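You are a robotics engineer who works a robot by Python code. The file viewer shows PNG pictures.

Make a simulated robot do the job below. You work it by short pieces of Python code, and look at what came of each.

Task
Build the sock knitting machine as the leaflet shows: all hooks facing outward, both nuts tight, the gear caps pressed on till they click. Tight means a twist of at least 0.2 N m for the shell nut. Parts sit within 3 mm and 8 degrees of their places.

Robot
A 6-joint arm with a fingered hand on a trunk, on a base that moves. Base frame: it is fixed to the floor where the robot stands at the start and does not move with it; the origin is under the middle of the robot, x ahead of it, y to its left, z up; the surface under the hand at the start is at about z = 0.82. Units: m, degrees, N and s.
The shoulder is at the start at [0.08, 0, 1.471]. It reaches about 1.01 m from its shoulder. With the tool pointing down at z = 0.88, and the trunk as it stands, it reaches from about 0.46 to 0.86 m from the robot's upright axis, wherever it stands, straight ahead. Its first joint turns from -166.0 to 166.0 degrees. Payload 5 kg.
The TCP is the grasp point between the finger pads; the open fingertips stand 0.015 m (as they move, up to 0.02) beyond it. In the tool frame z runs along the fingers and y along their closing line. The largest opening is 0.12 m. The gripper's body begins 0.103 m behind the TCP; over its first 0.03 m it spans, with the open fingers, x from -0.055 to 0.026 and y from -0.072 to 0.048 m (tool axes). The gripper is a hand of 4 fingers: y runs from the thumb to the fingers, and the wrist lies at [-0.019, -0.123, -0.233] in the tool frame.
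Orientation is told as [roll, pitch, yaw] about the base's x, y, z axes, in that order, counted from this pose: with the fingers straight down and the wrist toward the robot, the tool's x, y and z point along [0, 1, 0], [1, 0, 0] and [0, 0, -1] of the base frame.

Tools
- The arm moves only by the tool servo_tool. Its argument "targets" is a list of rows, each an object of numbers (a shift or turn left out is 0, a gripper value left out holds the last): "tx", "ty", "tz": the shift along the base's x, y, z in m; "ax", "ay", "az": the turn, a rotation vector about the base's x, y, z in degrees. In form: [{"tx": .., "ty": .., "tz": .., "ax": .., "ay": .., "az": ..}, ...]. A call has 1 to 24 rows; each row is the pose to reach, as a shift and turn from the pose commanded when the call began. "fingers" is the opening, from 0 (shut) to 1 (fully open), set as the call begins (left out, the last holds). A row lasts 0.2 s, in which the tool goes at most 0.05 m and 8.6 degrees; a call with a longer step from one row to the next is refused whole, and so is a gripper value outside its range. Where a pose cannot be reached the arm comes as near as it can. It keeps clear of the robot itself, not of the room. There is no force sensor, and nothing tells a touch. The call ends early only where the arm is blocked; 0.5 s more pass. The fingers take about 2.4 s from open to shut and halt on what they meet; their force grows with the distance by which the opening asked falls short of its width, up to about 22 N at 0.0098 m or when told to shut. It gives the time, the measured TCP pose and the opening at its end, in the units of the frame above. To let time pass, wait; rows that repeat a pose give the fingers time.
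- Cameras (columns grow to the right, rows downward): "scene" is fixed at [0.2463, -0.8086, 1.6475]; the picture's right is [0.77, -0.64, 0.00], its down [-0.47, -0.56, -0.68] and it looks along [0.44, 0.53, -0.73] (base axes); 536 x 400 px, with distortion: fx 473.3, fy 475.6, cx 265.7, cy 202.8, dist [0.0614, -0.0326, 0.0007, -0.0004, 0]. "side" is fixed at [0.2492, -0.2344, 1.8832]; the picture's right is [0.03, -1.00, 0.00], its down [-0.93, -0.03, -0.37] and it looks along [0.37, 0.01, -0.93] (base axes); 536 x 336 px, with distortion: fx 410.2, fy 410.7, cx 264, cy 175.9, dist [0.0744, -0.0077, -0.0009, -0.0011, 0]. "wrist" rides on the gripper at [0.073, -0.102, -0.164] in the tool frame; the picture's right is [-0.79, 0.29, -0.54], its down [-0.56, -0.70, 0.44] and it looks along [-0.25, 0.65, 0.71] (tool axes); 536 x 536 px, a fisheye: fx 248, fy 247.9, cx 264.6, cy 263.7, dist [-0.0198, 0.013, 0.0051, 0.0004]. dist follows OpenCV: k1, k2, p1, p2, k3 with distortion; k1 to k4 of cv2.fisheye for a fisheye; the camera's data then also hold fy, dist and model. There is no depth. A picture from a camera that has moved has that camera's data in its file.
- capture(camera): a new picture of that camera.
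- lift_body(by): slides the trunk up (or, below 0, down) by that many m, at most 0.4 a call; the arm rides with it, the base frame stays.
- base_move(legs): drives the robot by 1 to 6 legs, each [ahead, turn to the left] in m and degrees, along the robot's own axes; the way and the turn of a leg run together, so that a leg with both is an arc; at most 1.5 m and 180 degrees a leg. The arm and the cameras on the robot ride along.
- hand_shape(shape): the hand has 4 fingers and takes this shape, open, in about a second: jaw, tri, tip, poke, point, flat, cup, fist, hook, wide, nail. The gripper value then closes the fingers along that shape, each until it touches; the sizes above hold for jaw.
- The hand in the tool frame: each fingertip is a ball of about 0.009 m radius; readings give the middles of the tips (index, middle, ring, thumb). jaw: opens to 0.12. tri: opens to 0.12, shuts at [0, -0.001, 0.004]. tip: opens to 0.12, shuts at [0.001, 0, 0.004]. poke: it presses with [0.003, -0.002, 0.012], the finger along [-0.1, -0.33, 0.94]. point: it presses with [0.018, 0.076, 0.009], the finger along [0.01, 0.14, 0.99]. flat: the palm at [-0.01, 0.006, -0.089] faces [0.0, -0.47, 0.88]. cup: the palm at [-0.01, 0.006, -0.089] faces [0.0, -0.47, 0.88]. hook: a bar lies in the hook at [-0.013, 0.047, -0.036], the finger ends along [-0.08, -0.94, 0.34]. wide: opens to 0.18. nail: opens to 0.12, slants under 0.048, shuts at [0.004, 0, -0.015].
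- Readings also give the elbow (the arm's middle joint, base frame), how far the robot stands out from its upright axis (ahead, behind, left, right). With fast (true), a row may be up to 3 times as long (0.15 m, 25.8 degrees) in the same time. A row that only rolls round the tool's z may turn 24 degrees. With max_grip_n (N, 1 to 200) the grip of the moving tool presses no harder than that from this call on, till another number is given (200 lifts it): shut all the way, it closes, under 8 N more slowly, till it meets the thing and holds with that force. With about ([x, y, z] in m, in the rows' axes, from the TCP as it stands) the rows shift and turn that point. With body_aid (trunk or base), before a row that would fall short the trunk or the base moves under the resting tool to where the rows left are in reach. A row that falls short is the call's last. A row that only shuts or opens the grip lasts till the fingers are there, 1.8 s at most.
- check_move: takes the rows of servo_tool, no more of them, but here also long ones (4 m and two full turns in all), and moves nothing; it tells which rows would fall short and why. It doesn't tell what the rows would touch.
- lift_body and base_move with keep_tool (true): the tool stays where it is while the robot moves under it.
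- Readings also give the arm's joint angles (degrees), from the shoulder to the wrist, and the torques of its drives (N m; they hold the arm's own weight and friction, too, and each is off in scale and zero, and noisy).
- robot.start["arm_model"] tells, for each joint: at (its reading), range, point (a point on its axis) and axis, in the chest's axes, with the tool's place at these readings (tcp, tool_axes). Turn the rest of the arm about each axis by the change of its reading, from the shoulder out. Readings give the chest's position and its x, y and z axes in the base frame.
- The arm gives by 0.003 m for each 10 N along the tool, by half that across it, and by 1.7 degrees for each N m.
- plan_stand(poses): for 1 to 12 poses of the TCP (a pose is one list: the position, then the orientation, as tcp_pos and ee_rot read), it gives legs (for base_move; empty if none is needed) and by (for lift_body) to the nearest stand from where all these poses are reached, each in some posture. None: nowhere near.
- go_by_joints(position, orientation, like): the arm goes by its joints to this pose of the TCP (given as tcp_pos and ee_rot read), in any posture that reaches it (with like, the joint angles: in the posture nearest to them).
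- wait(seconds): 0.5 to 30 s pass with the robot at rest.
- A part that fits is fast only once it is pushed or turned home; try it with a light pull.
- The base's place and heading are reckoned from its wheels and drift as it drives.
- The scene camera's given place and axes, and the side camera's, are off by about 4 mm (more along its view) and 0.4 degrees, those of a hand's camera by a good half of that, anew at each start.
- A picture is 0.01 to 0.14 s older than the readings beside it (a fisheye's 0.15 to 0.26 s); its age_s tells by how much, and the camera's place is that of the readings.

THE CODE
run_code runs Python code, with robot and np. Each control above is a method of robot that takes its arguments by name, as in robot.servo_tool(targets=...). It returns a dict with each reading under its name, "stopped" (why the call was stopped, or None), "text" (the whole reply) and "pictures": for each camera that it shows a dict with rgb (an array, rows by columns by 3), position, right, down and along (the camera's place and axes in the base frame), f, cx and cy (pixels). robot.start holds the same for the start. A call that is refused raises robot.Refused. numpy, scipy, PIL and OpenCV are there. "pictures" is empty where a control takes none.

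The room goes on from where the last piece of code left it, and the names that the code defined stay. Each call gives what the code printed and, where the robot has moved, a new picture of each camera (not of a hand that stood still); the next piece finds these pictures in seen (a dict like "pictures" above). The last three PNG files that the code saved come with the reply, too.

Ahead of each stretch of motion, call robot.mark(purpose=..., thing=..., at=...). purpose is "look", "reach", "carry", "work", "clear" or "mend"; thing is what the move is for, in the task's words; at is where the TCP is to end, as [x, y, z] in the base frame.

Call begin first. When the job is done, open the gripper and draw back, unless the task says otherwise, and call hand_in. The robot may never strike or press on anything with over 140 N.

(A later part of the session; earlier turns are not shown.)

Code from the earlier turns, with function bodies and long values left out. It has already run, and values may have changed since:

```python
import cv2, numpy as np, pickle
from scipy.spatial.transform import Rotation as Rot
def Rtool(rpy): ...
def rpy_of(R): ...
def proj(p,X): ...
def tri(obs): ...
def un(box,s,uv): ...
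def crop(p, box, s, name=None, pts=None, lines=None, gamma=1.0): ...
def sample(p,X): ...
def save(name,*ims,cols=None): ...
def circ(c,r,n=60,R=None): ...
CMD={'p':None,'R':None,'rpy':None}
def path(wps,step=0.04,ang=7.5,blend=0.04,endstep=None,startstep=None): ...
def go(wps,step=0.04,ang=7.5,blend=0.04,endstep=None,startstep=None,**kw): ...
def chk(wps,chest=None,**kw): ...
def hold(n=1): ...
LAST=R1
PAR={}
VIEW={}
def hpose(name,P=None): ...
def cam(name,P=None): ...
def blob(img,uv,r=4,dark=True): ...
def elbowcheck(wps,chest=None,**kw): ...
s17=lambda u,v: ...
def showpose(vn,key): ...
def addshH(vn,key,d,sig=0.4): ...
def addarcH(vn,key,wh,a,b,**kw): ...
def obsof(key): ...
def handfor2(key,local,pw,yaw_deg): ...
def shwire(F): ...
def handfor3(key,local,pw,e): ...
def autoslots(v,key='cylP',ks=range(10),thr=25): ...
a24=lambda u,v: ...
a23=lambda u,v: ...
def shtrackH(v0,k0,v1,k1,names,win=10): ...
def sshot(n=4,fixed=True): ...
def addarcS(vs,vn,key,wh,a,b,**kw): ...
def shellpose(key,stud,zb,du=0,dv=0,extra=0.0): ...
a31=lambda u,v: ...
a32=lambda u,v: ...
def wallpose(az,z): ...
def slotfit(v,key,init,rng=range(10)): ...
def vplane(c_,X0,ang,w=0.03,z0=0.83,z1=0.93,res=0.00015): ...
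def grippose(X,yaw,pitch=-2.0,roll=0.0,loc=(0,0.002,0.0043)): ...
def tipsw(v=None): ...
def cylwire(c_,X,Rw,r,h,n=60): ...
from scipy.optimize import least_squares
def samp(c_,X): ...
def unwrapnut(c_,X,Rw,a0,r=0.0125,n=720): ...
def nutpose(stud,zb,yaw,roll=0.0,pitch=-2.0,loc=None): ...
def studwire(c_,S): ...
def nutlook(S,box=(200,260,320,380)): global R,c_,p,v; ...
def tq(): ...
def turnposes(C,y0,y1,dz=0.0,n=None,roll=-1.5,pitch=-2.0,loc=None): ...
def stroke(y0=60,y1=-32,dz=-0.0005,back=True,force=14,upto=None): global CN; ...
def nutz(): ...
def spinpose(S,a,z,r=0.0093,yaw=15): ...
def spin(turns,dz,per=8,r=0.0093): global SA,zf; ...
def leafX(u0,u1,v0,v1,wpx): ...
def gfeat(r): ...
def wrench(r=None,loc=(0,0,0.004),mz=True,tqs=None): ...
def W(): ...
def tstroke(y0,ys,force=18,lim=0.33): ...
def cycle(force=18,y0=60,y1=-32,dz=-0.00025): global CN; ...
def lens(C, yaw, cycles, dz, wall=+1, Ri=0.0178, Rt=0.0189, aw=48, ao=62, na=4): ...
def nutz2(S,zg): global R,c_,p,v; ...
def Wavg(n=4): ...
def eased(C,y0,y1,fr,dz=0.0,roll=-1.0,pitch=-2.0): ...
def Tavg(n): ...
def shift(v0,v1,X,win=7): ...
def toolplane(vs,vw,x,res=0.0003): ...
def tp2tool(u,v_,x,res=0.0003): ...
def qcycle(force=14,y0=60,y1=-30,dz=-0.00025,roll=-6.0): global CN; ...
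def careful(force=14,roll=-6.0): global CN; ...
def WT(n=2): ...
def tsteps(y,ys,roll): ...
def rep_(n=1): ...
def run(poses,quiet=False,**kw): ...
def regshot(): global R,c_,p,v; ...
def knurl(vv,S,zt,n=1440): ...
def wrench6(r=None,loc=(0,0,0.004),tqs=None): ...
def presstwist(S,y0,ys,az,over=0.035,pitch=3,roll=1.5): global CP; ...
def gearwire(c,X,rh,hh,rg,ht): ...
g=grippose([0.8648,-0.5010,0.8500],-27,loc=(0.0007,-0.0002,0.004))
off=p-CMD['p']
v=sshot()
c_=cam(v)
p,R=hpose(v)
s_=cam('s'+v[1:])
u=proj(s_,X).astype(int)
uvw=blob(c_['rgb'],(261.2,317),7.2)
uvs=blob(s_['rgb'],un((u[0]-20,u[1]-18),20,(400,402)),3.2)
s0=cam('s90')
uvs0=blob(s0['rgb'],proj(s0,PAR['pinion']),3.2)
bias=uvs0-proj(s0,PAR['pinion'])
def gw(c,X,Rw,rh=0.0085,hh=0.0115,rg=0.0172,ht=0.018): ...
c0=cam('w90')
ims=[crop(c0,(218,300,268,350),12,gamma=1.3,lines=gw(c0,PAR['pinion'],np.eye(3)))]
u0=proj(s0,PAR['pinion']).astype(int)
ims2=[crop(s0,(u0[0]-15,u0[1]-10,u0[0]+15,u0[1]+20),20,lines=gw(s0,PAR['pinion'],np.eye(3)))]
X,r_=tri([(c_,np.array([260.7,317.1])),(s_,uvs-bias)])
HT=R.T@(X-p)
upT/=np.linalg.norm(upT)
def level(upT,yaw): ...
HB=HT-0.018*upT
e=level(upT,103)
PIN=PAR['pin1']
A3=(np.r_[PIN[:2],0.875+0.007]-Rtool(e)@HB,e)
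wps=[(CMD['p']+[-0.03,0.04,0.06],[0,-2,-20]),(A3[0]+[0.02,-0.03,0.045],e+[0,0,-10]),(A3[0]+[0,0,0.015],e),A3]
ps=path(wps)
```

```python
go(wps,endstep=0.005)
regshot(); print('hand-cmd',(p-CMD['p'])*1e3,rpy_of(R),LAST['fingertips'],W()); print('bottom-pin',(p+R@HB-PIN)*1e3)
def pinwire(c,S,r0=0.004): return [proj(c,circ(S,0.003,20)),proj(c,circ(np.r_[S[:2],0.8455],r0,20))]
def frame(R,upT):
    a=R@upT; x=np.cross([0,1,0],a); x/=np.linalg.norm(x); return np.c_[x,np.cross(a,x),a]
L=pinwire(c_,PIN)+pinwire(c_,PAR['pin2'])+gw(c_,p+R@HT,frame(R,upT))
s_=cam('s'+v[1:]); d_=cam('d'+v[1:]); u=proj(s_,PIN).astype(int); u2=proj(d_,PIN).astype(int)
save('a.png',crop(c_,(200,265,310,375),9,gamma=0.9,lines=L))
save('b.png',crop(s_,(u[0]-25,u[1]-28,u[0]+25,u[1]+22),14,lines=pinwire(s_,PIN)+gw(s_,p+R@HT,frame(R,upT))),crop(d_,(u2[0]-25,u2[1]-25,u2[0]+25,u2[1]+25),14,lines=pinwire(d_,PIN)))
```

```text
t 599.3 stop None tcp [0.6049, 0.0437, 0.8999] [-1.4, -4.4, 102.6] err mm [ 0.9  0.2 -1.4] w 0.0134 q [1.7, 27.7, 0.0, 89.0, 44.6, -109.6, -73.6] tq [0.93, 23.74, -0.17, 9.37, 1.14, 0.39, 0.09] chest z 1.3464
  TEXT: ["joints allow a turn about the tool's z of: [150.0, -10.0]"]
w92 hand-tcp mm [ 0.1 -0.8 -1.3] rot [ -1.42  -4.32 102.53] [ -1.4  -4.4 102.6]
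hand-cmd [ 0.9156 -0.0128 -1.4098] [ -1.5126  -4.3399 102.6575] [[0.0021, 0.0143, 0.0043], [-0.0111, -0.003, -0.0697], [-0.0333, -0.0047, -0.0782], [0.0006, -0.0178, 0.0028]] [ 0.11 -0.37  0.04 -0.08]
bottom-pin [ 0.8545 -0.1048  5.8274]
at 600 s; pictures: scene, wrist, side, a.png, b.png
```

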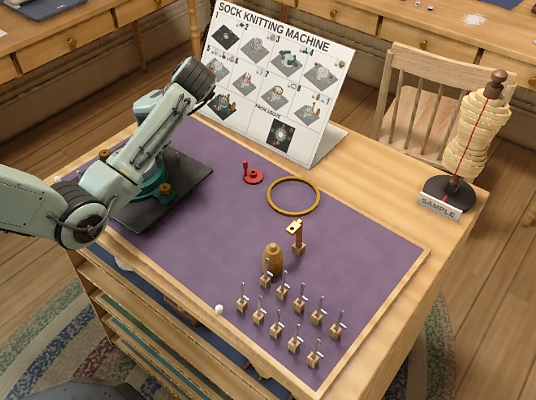

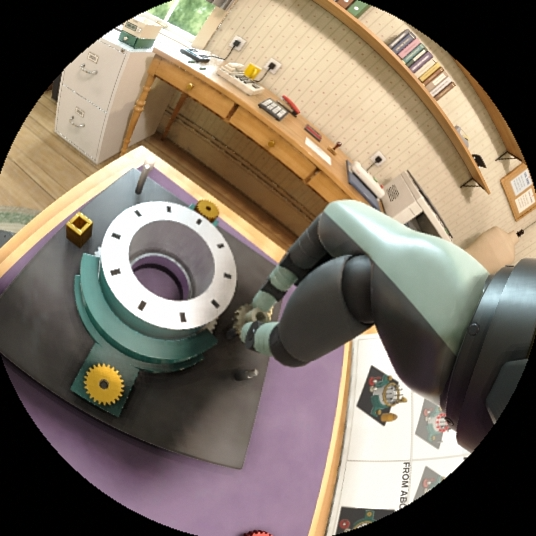

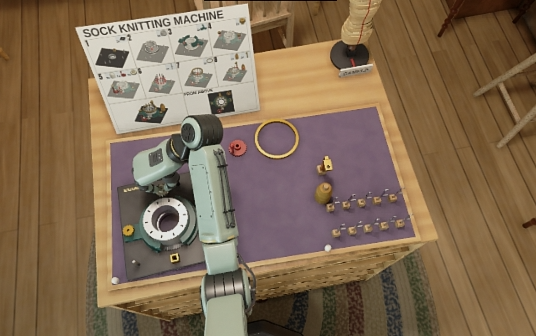

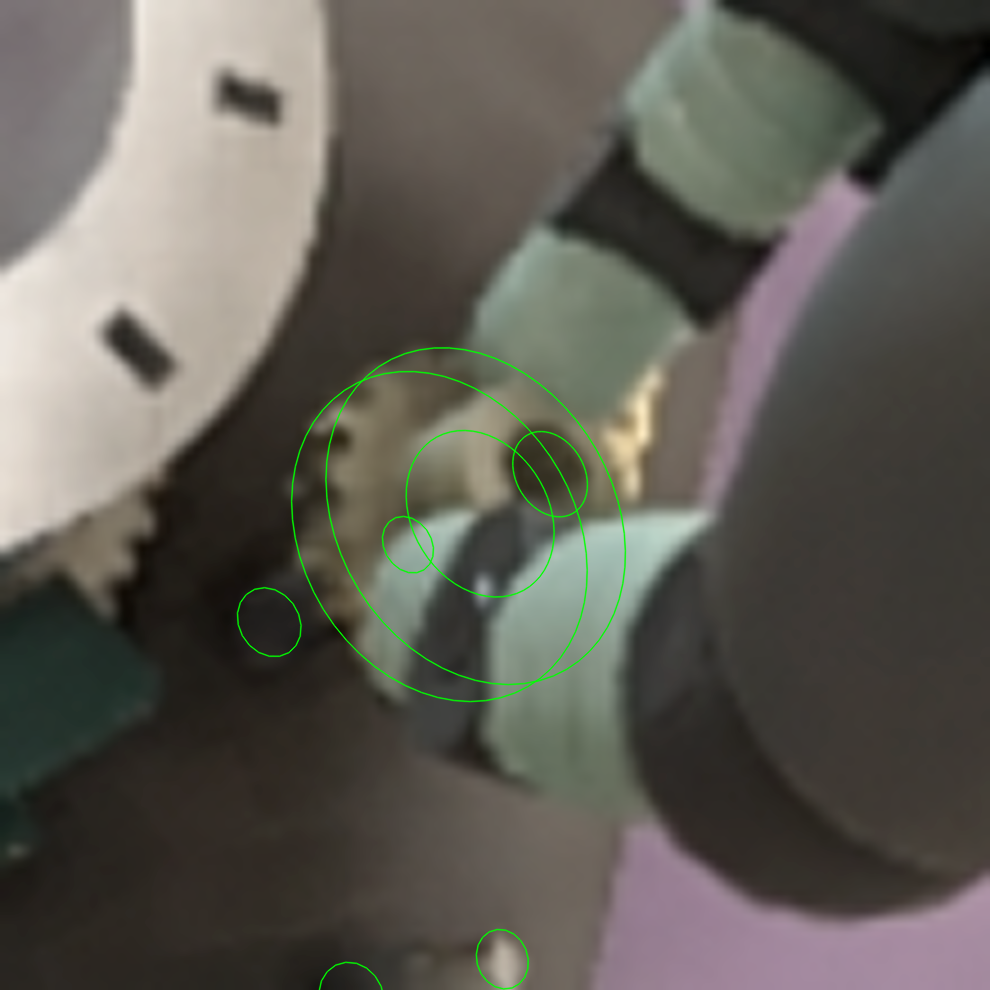

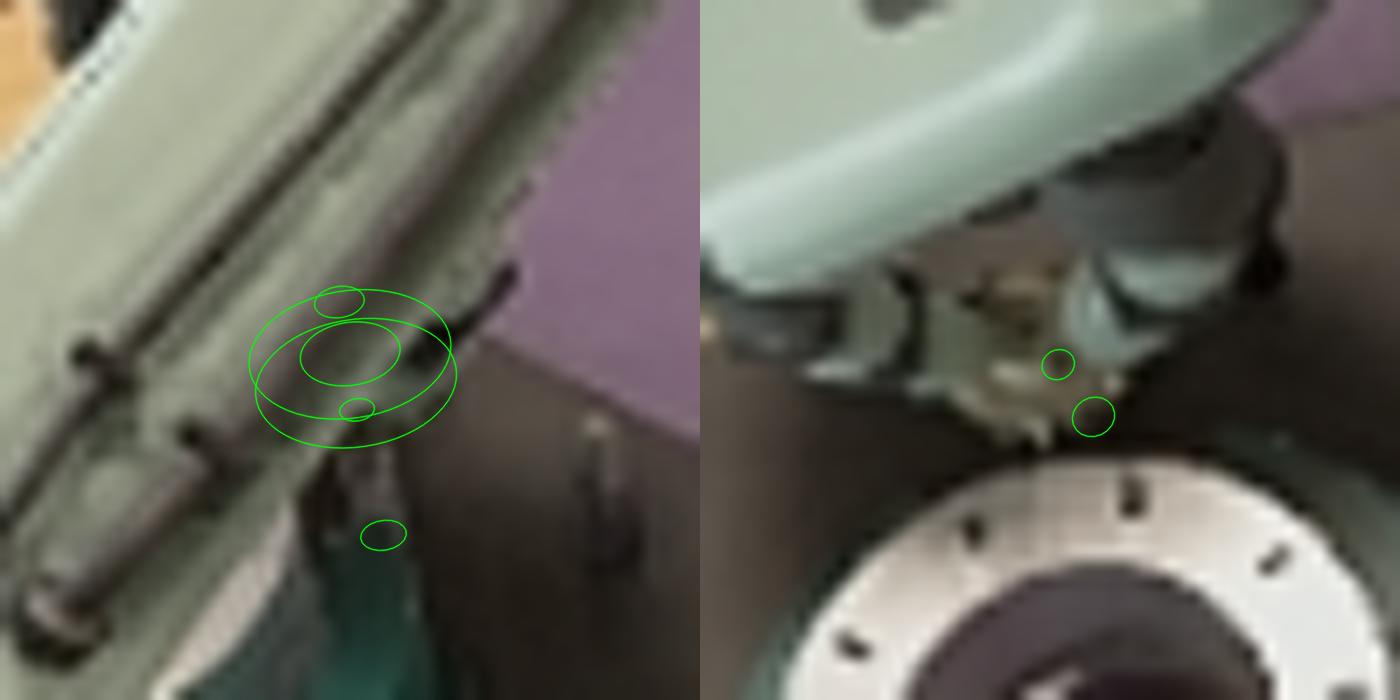

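```python
d=PIN-(p+R@HB); P0=CMD['p']+[d[0],d[1],0]; e0=CMD['rpy'].copy(); zoff=CMD['p'][2]-(p+R@HB)[2]
def atb(zb): return (np.r_[P0[:2],zb+zoff],e0)
def lower(stages,lim=1.8):
    for zs in stages:
        run([atb(z) for z in zs],quiet=True); w=W(); print('zb',zs[-1],((np.array(LAST['tcp_pos'])-CMD['p'])*1e3).round(1),w,LAST['grip_width'])
        if w[2]-w00[2]<-lim or np.hypot(*(w-w00)[:2])>3: return True
    return False
w00=np.zeros(4)
lower([(0.879,0.877,0.8745,0.872),(0.869,0.866,0.863),(0.860,0.857),(0.854,),(0.851,),(0.848,),(0.8455,)])
regshot(); print('bottom',p+R@HB)
save('a.png',crop(c_,(200,265,310,375),9,gamma=0.7,lines=gw(c_,p+R@HT,frame(R,upT))[::3]))
```

```text
zb 0.872 [ 0.6 -0.3 -1.5] [-0.29  1.23 -0.75 -0.11] 0.0155
zb 0.863 [-0.7 -0.3  2.6] [-1.44  2.69 -8.07 -0.09] 0.0156
w93 hand-tcp mm [ 0.7 -0.4 -0.4] rot [ -1.71  -4.24 102.54] [ -1.6  -4.3 102.6]
bottom [0.6036 0.0412 0.8675]
at 603 s; pictures: scene, wrist, side, a.png
```

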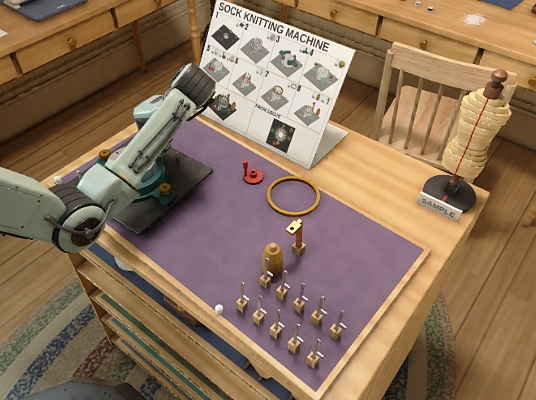

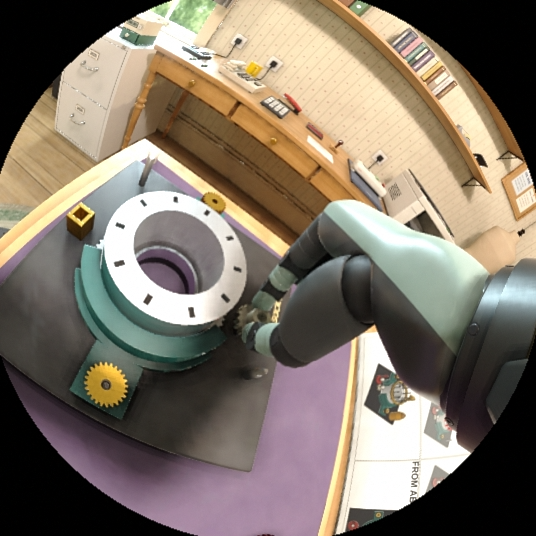

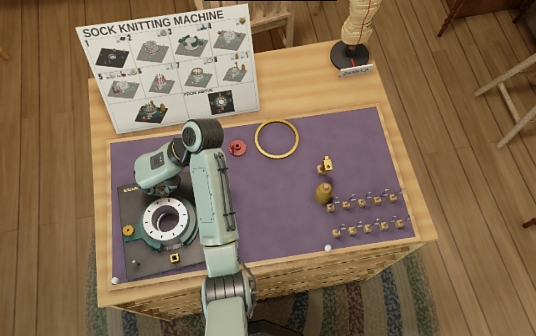

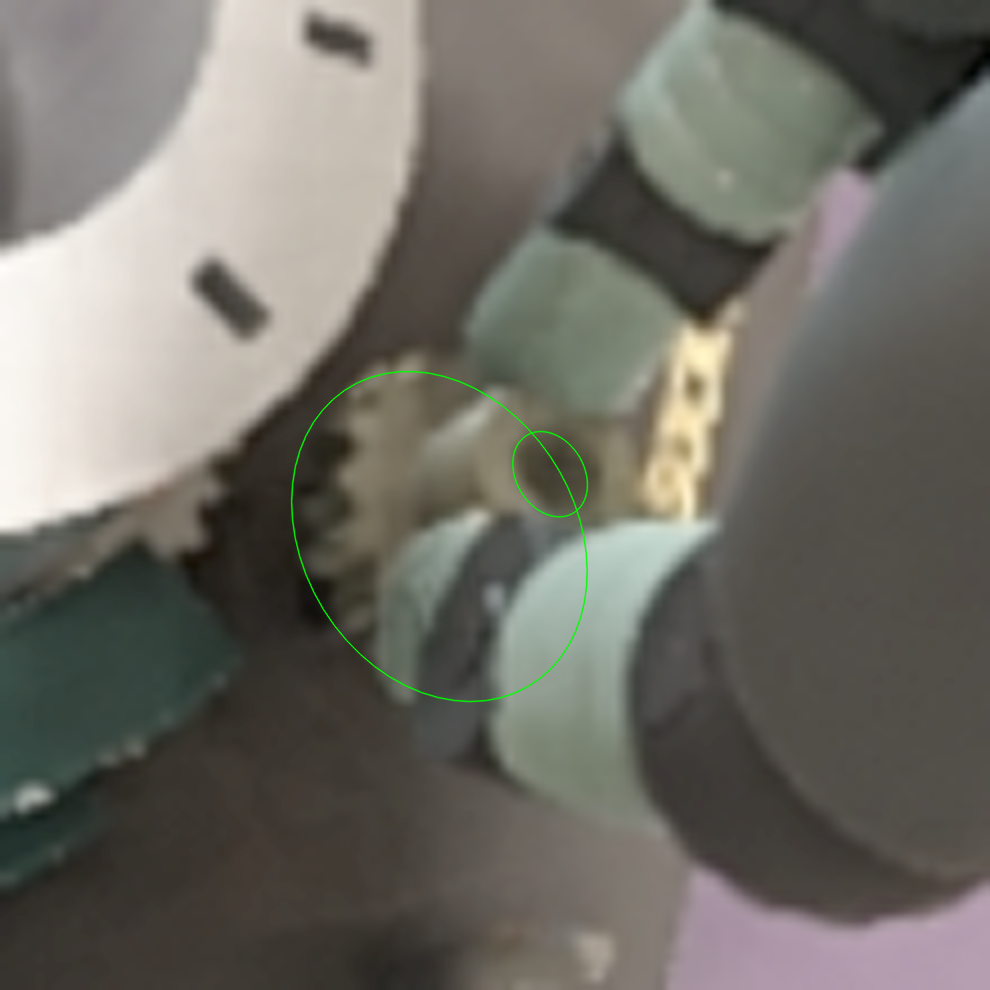

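```python
run([atb(0.8665)],quiet=True); print(W(),((np.array(LAST['tcp_pos'])-CMD['p'])*1e3).round(1))
P0=P0+[0.0006,-0.0013,0]
run([atb(0.8665)],quiet=True); print(W(),((np.array(LAST['tcp_pos'])-CMD['p'])*1e3).round(1))
run([atb(0.865)],quiet=True); print(W(),((np.array(LAST['tcp_pos'])-CMD['p'])*1e3).round(1))
```

```text
[-1.02  2.21 -4.01 -0.09] [-0.5 -1.1  0.1]
[ 0.06 -0.36 -1.93 -0.03] [ 0.3 -0.2 -0.3]
[ 0.17  0.79 -5.66 -0.01] [ 0.3 -0.2  1. ]
at 604 s; pictures: scene, wrist, side
```

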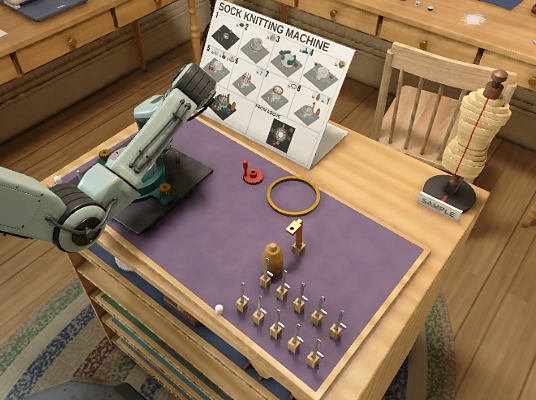

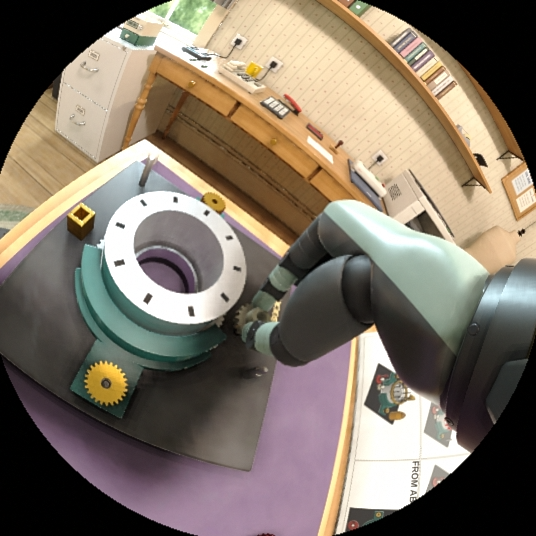

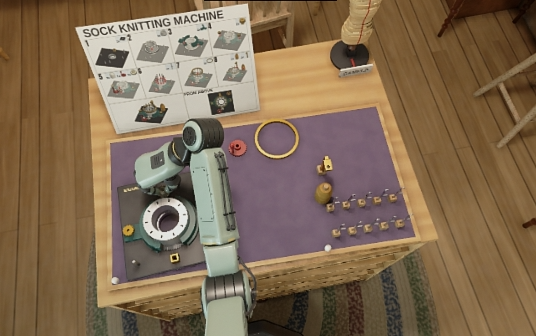

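```python
regshot(); print('bottom',p+R@HB,W())
X=PAR['pin2']
ws=[k for k in VIEW if VIEW[k]['kind']=='W' and np.hypot(*(proj(cam(k),X)-267))<245]
ws=sorted(ws,key=lambda k:np.linalg.norm(cam(k)['position']-X))[:24]; ims=[]
for k in ws:
    c=cam(k); d=c['position']-X; ang=np.arctan2(d[1],d[0])+np.pi/2
    s_v=np.arange(-0.012,0.012,0.0001); z=np.arange(0.881,0.838,-0.0001); S_,Z_=np.meshgrid(s_v,z)
    im=sample(c,np.stack([X[0]+S_*np.cos(ang),X[1]+S_*np.sin(ang),Z_],-1)); im=(255*(im/255.)**0.6).astype(np.uint8)
    for zz in np.arange(0.84,0.881,0.005): im[min(int((0.881-zz)/0.0001),429),:10]=(255,0,0)
    cv2.putText(im,k+' %d'%np.degrees(np.arctan2(d[2],np.hypot(d[0],d[1]))),(15,20),0,0.6,(255,255,0),1); ims.append(im)
save('a.png',*ims,cols=8)
save('b.png',*[crop(cam(k),(225,295,280,345),11,gamma=0.55) for k in ('w92','w93',v)])
```

```text
w94 hand-tcp mm [-0.7 -0.2  0.4] rot [ -1.59  -4.3  102.53] [ -1.6  -4.4 102.7]
bottom [0.604  0.0406 0.8678] [ 0.06 -0.04 -4.23 -0.03]
at 605 s; pictures: scene, wrist, side, a.png, b.png
```

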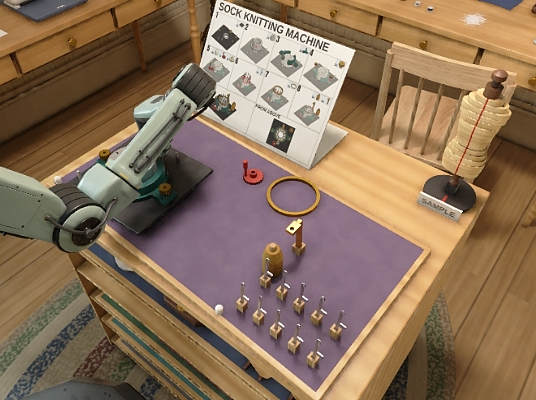

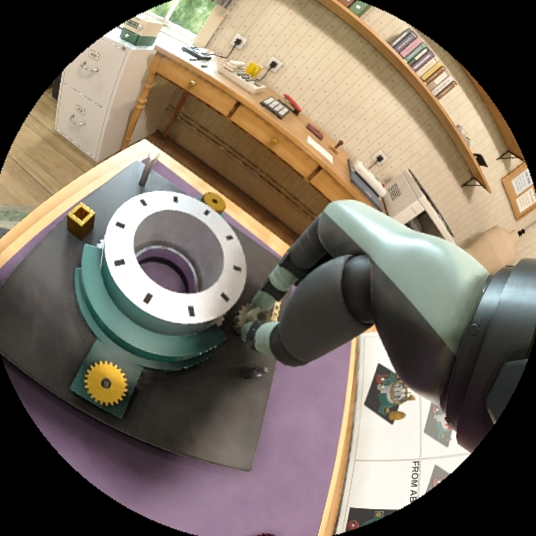

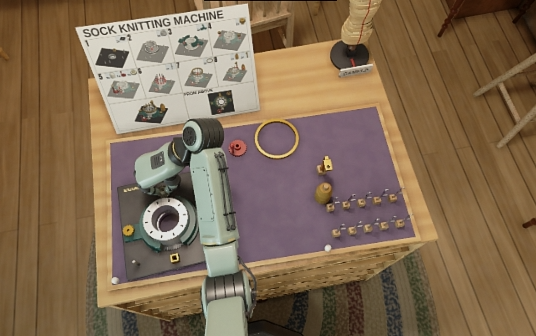

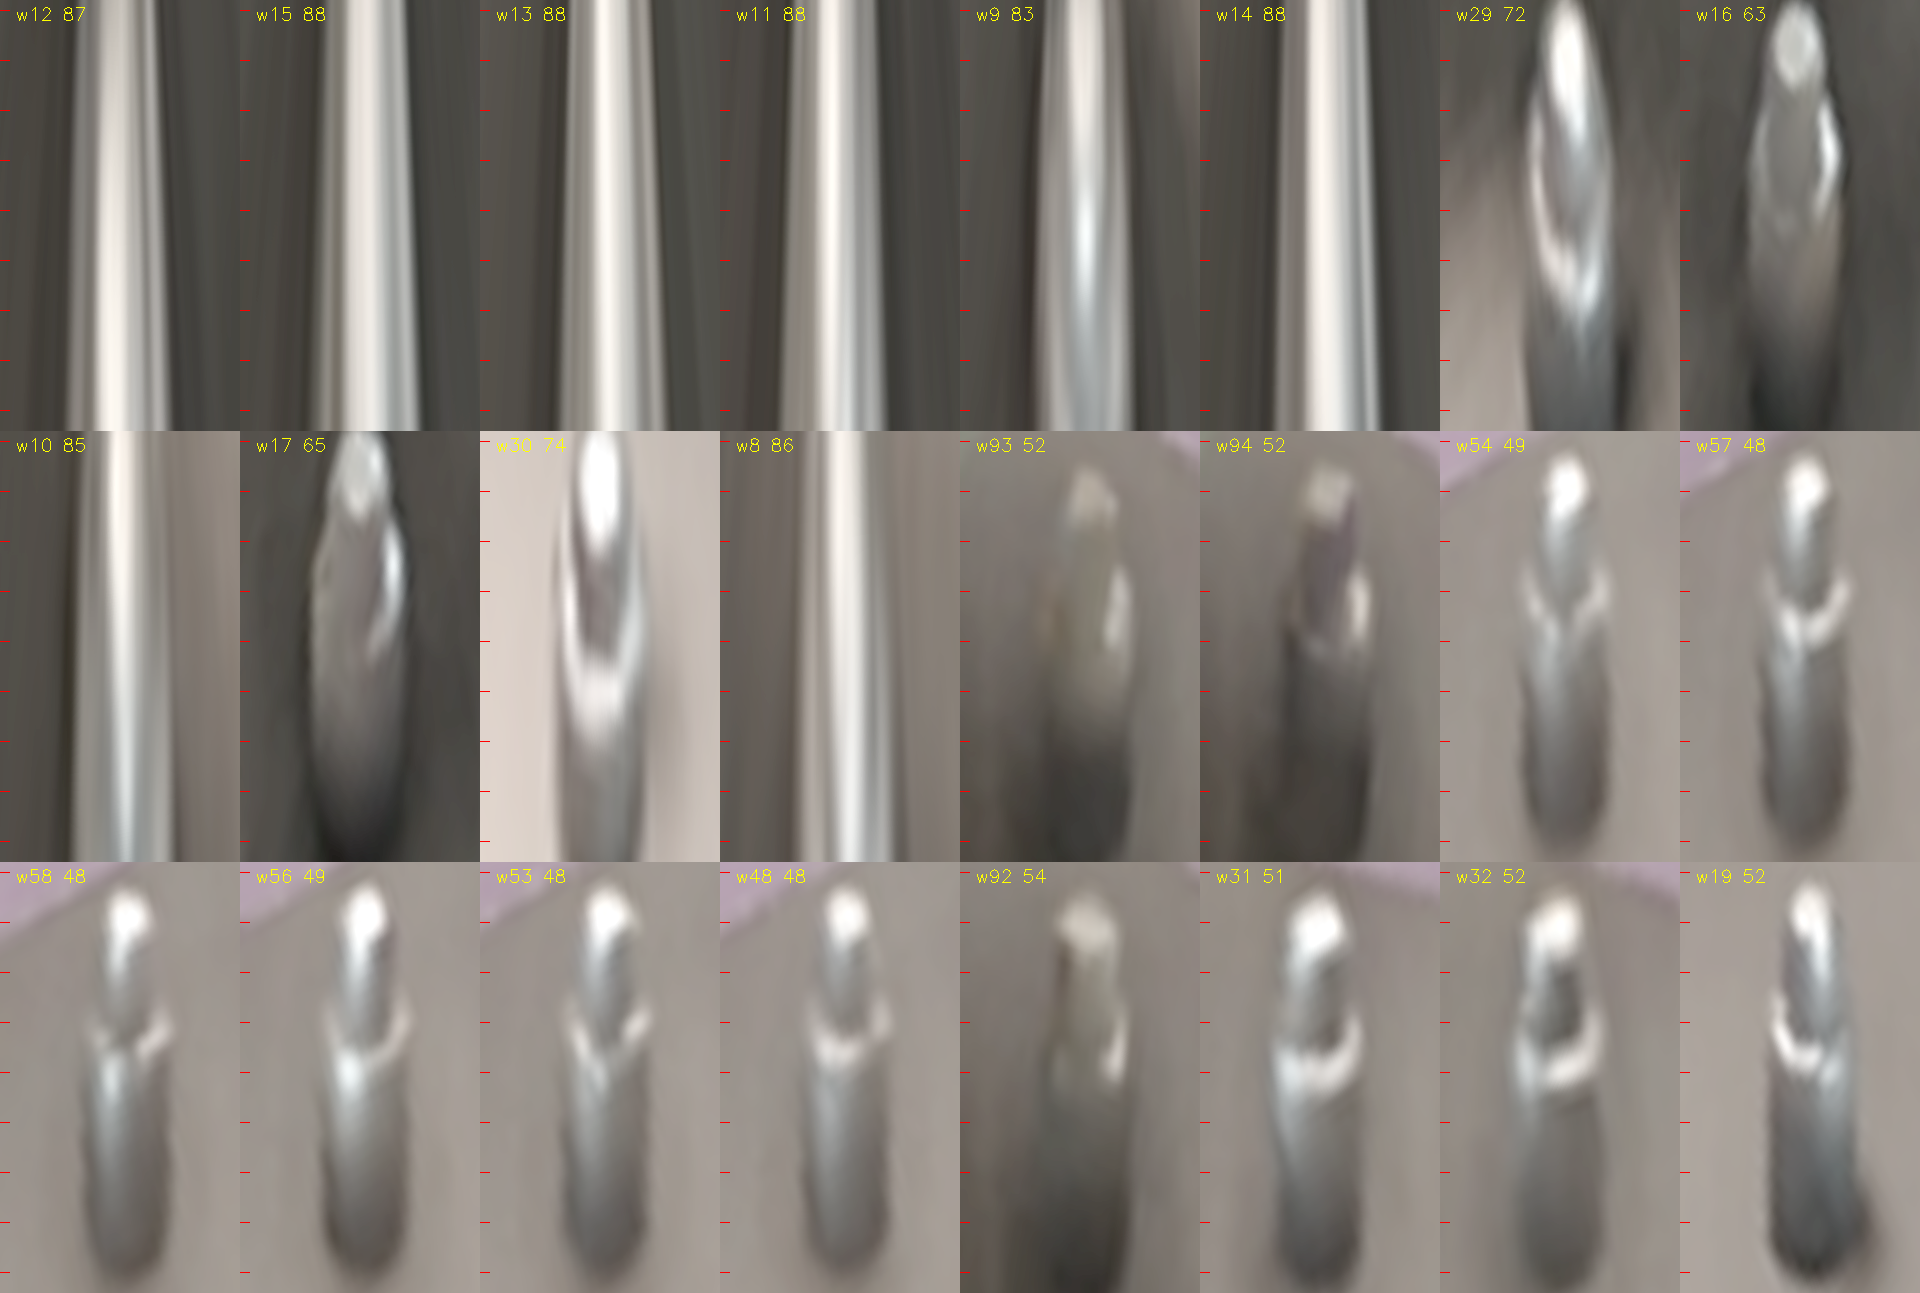

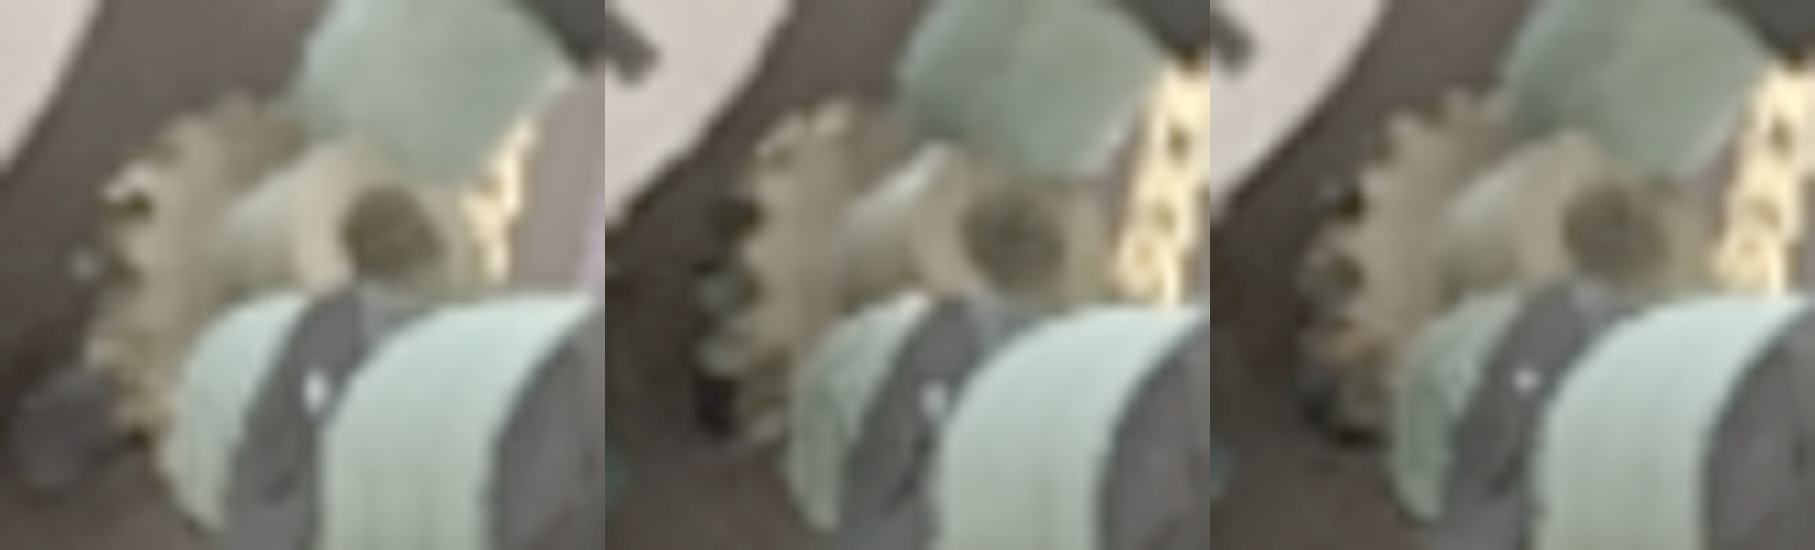

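```python
for k in range(4):
    P0=P0+np.array([0.0003,-0.0007,0])
    run([atb(0.8660)],quiet=True); w=W(); print(w,((np.array(LAST['tcp_pos'])-CMD['p'])*1e3).round(1))
    if w[2]>-1.2: break
```

```text
[ 0.15  0.39 -0.77 -0.04] [-0.2 -0.3 -2.4]
at 605 s; pictures: scene, wrist, side
```

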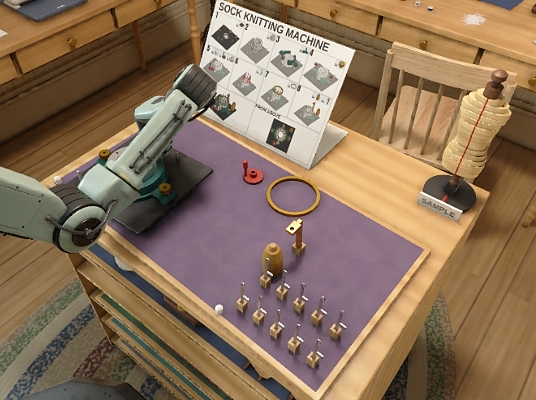

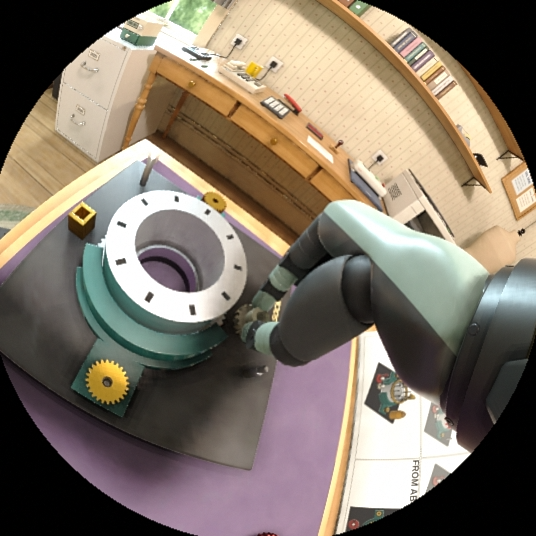

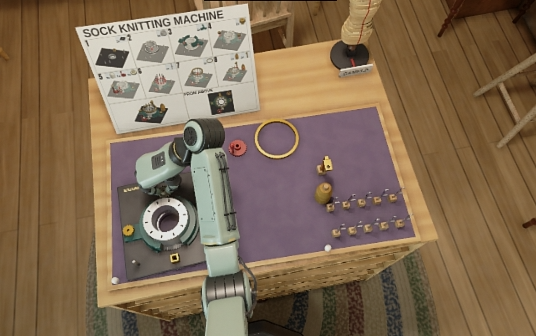

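```python
lower([(0.8645,0.863),(0.860,0.857),(0.854,),(0.851,),(0.8485,),(0.8465,),(0.845,)],lim=2.2)
regshot(); print('bottom',p+R@HB)
save('a.png',crop(c_,(200,265,310,375),9,gamma=0.55,lines=gw(c_,p+R@HT,frame(R,upT))[:1]))
```

```text
zb 0.863 [-0.3 -0.  -1.9] [ 0.35 -0.05 -0.31 -0.06] 0.0122
zb 0.857 [ 0.1 -0.  -2.4] [ 0.23 -0.25  0.5  -0.04] 0.0123
zb 0.854 [ 0.7  0.1 -1.5] [ 0.26 -0.03 -0.23 -0.04] 0.0138
zb 0.851 [ 0.3 -1.  -0.8] [ 0.42 -0.56 -0.18 -0.06] 0.0138
zb 0.8485 [ 0.7  0.5 -1.3] [ 0.21  0.13 -0.47 -0.04] 0.0138
zb 0.8465 [-0.2  0.7 -1.2] [ 0.2  -0.03 -1.92 -0.07] 0.014
zb 0.845 [-0.3  0.5 -0.2] [-0.06  0.26 -3.83 -0.06] 0.0152
w95 hand-tcp mm [-1.  -1.5  0.8] rot [ -1.51  -4.21 102.56] [ -1.5  -4.3 102.5]
bottom [0.6045 0.0392 0.8472]
at 610 s; pictures: scene, wrist, side, a.png
```

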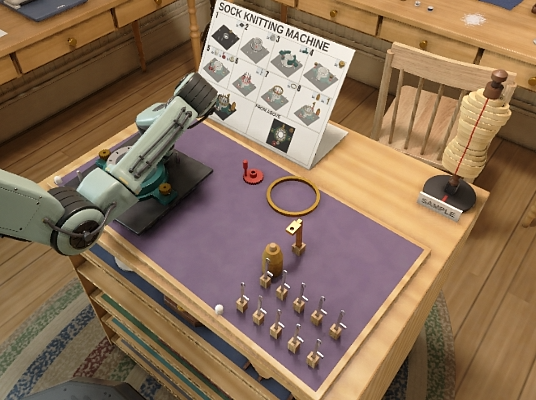

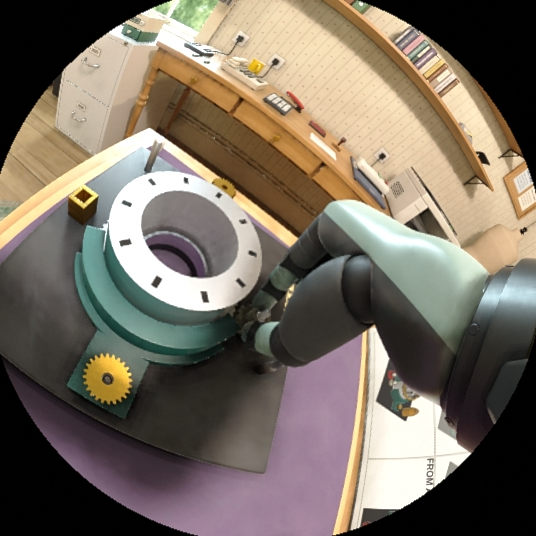

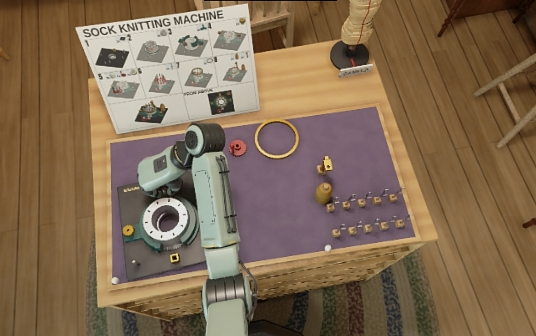

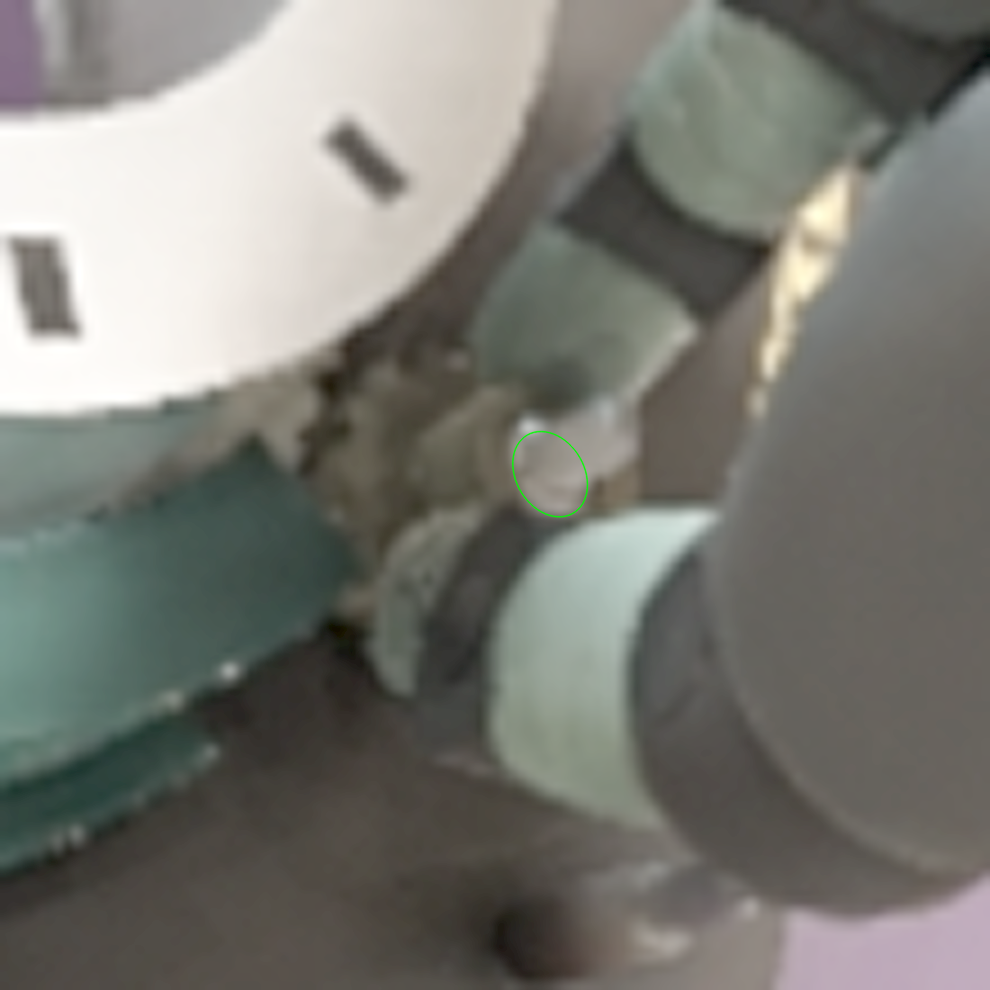

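```python
def crankwire(c,H,K,Rw=np.eye(3)):
    a=Rw[:,2]; return [proj(c,circ(H,0.0045,R=Rw)),proj(c,circ(H,0.0085,R=Rw)),proj(c,circ(H-a*0.013,0.027,R=Rw)),proj(c,circ(H-a*0.019,0.027,R=Rw)),proj(c,circ(K-a*0.002,0.006,R=Rw)),proj(c,circ(K-a*(K-H)@a*1.0 if False else K-a*((K-H)@a+0.013),0.003,R=Rw))]
H=PAR['crankhub']; K=PAR['crankknob']; ims=[]; BX={}
for k,hb in (('w30',30),('w29',30),('w44',30),('w48',30),('s95',20),('d95',15)):
    c=cam(k); u=proj(c,0.5*(H+K)-[0,0,0.008]).astype(int); BX[k]=((u[0]-hb,u[1]-hb,u[0]+hb,u[1]+hb),300/hb); ims.append(crop(c,*BX[k],lines=crankwire(c,H,K)))
save('a.png',*ims,cols=3); print(H,K,np.degrees(np.arctan2(*(K-H)[[1,0]])),np.hypot(*(K-H)[:2]))
```

```text
[ 0.7511 -0.1422  0.8522] [ 0.7365 -0.1297  0.8862] 139.28222700563302 0.019187726824752928
at 610 s; pictures: a.png
```

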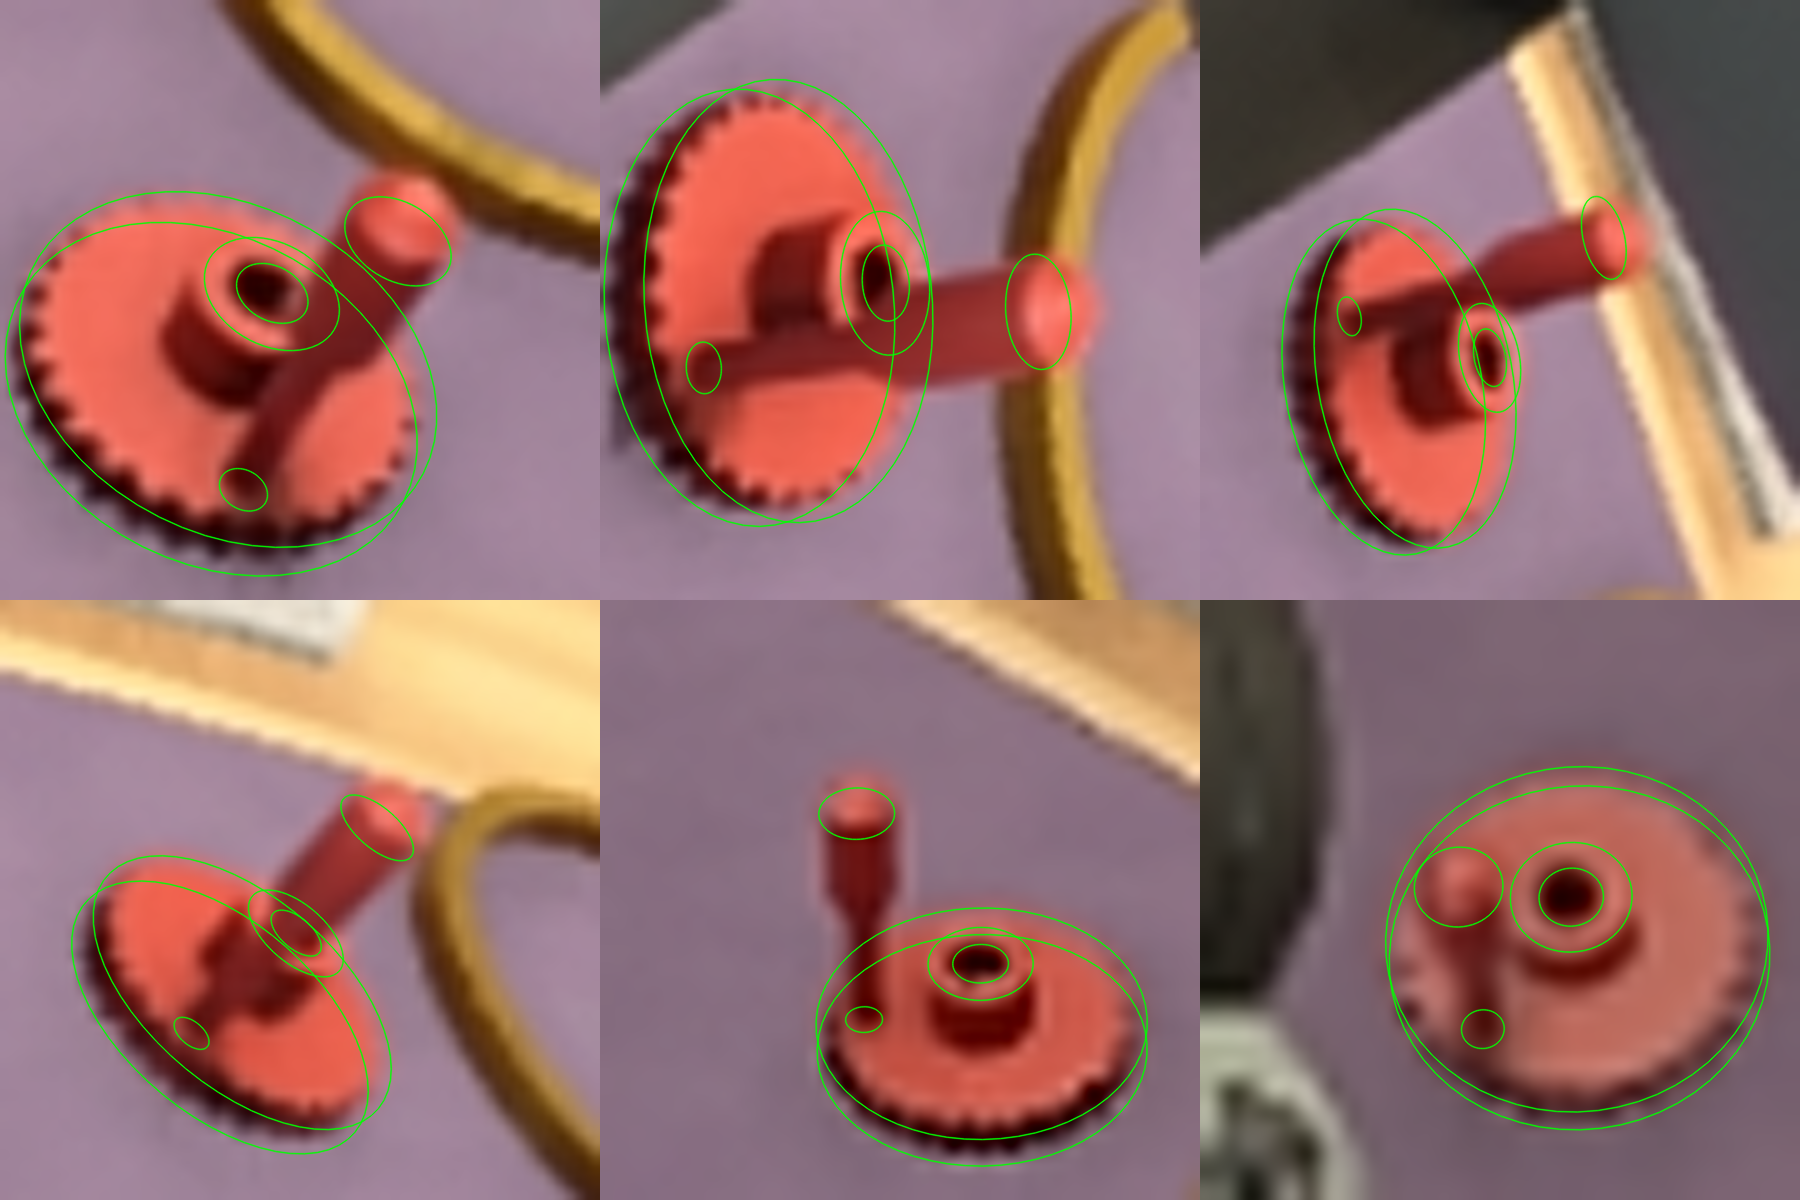

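```python
robot.mark(purpose='clear',thing='pinion',at=[0.604,0.04,0.91])
run([atb(0.847)]+[atb(0.847)],quiet=True,fingers=0.22)
K=np.array([0.7363,-0.1298,0.8785]); GK=grippose(K,-56,loc=(0.001,-0.0005,0.004))
robot.mark(purpose='reach',thing='crank gear',at=GK[0].round(4).tolist())
P1=CMD['p'].copy()
wps=[(P1+[0.001,0,0.03],CMD['rpy']+[0,0,-1]),(P1+[0.02,-0.02,0.075],[-1,-3,85]),(GK[0]+[-0.004,0.004,0.05],[0,-2,-50]),(GK[0]+[0,0,0.022],GK[1])]
chk(wps); elbowcheck(wps)
go(wps,blend=[0.012,0.03,0.02],ang=8.3,startstep=0.006,endstep=0.008,fingers=0.22)
v=sshot(); c_=cam(v); p,R=hpose(v); print('hand-cmd',(p-CMD['p'])*1e3)
H=PAR['crankhub']; K=PAR['crankknob']
d_=cam('d'+v[1:]); u=proj(d_,PAR['pin1']).astype(int); s_=cam('s'+v[1:]); u2=proj(s_,PAR['pin1']).astype(int)
save('a.png',crop(c_,(205,260,305,360),9,lines=crankwire(c_,H,K)))
save('b.png',crop(d_,(u[0]-25,u[1]-25,u[0]+25,u[1]+25),14),crop(s_,(u2[0]-25,u2[1]-25,u2[0]+25,u2[1]+25),14))
```

```text
rows 24 max ik err 0.0 qmin [  -4.   19.    0.   87.  -38. -109.  -75.] qmax [  5.  30.   0. 112.  44. -91.  60.] max dq 7.0
elbow closest [ 0.3347 -0.1281  1.0093] beyond edge -0.056
t 615.9 stop None tcp [0.7362, -0.1295, 0.9028] [0.0, -1.8, -56.2] err mm [ 0.5  1.2 -1.7] w 0.0294 q [-4.2, 29.9, 0.0, 87.0, -37.7, -100.9, 60.5] tq [1.02, 26.53, -0.38, 9.4, -0.75, 0.59, 0.1] chest z 1.3472
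  TEXT: ["joints allow a turn about the tool's z of: [30.0, -190.0]"]
w96 hand-tcp mm [-1.4 -1.9  0.6] rot [ -0.05  -1.68 -56.3 ] [  0.   -1.8 -56.2]
hand-cmd [ 0.3528  0.4713 -1.4894]
at 616 s; pictures: scene, wrist, side, a.png, b.png
```

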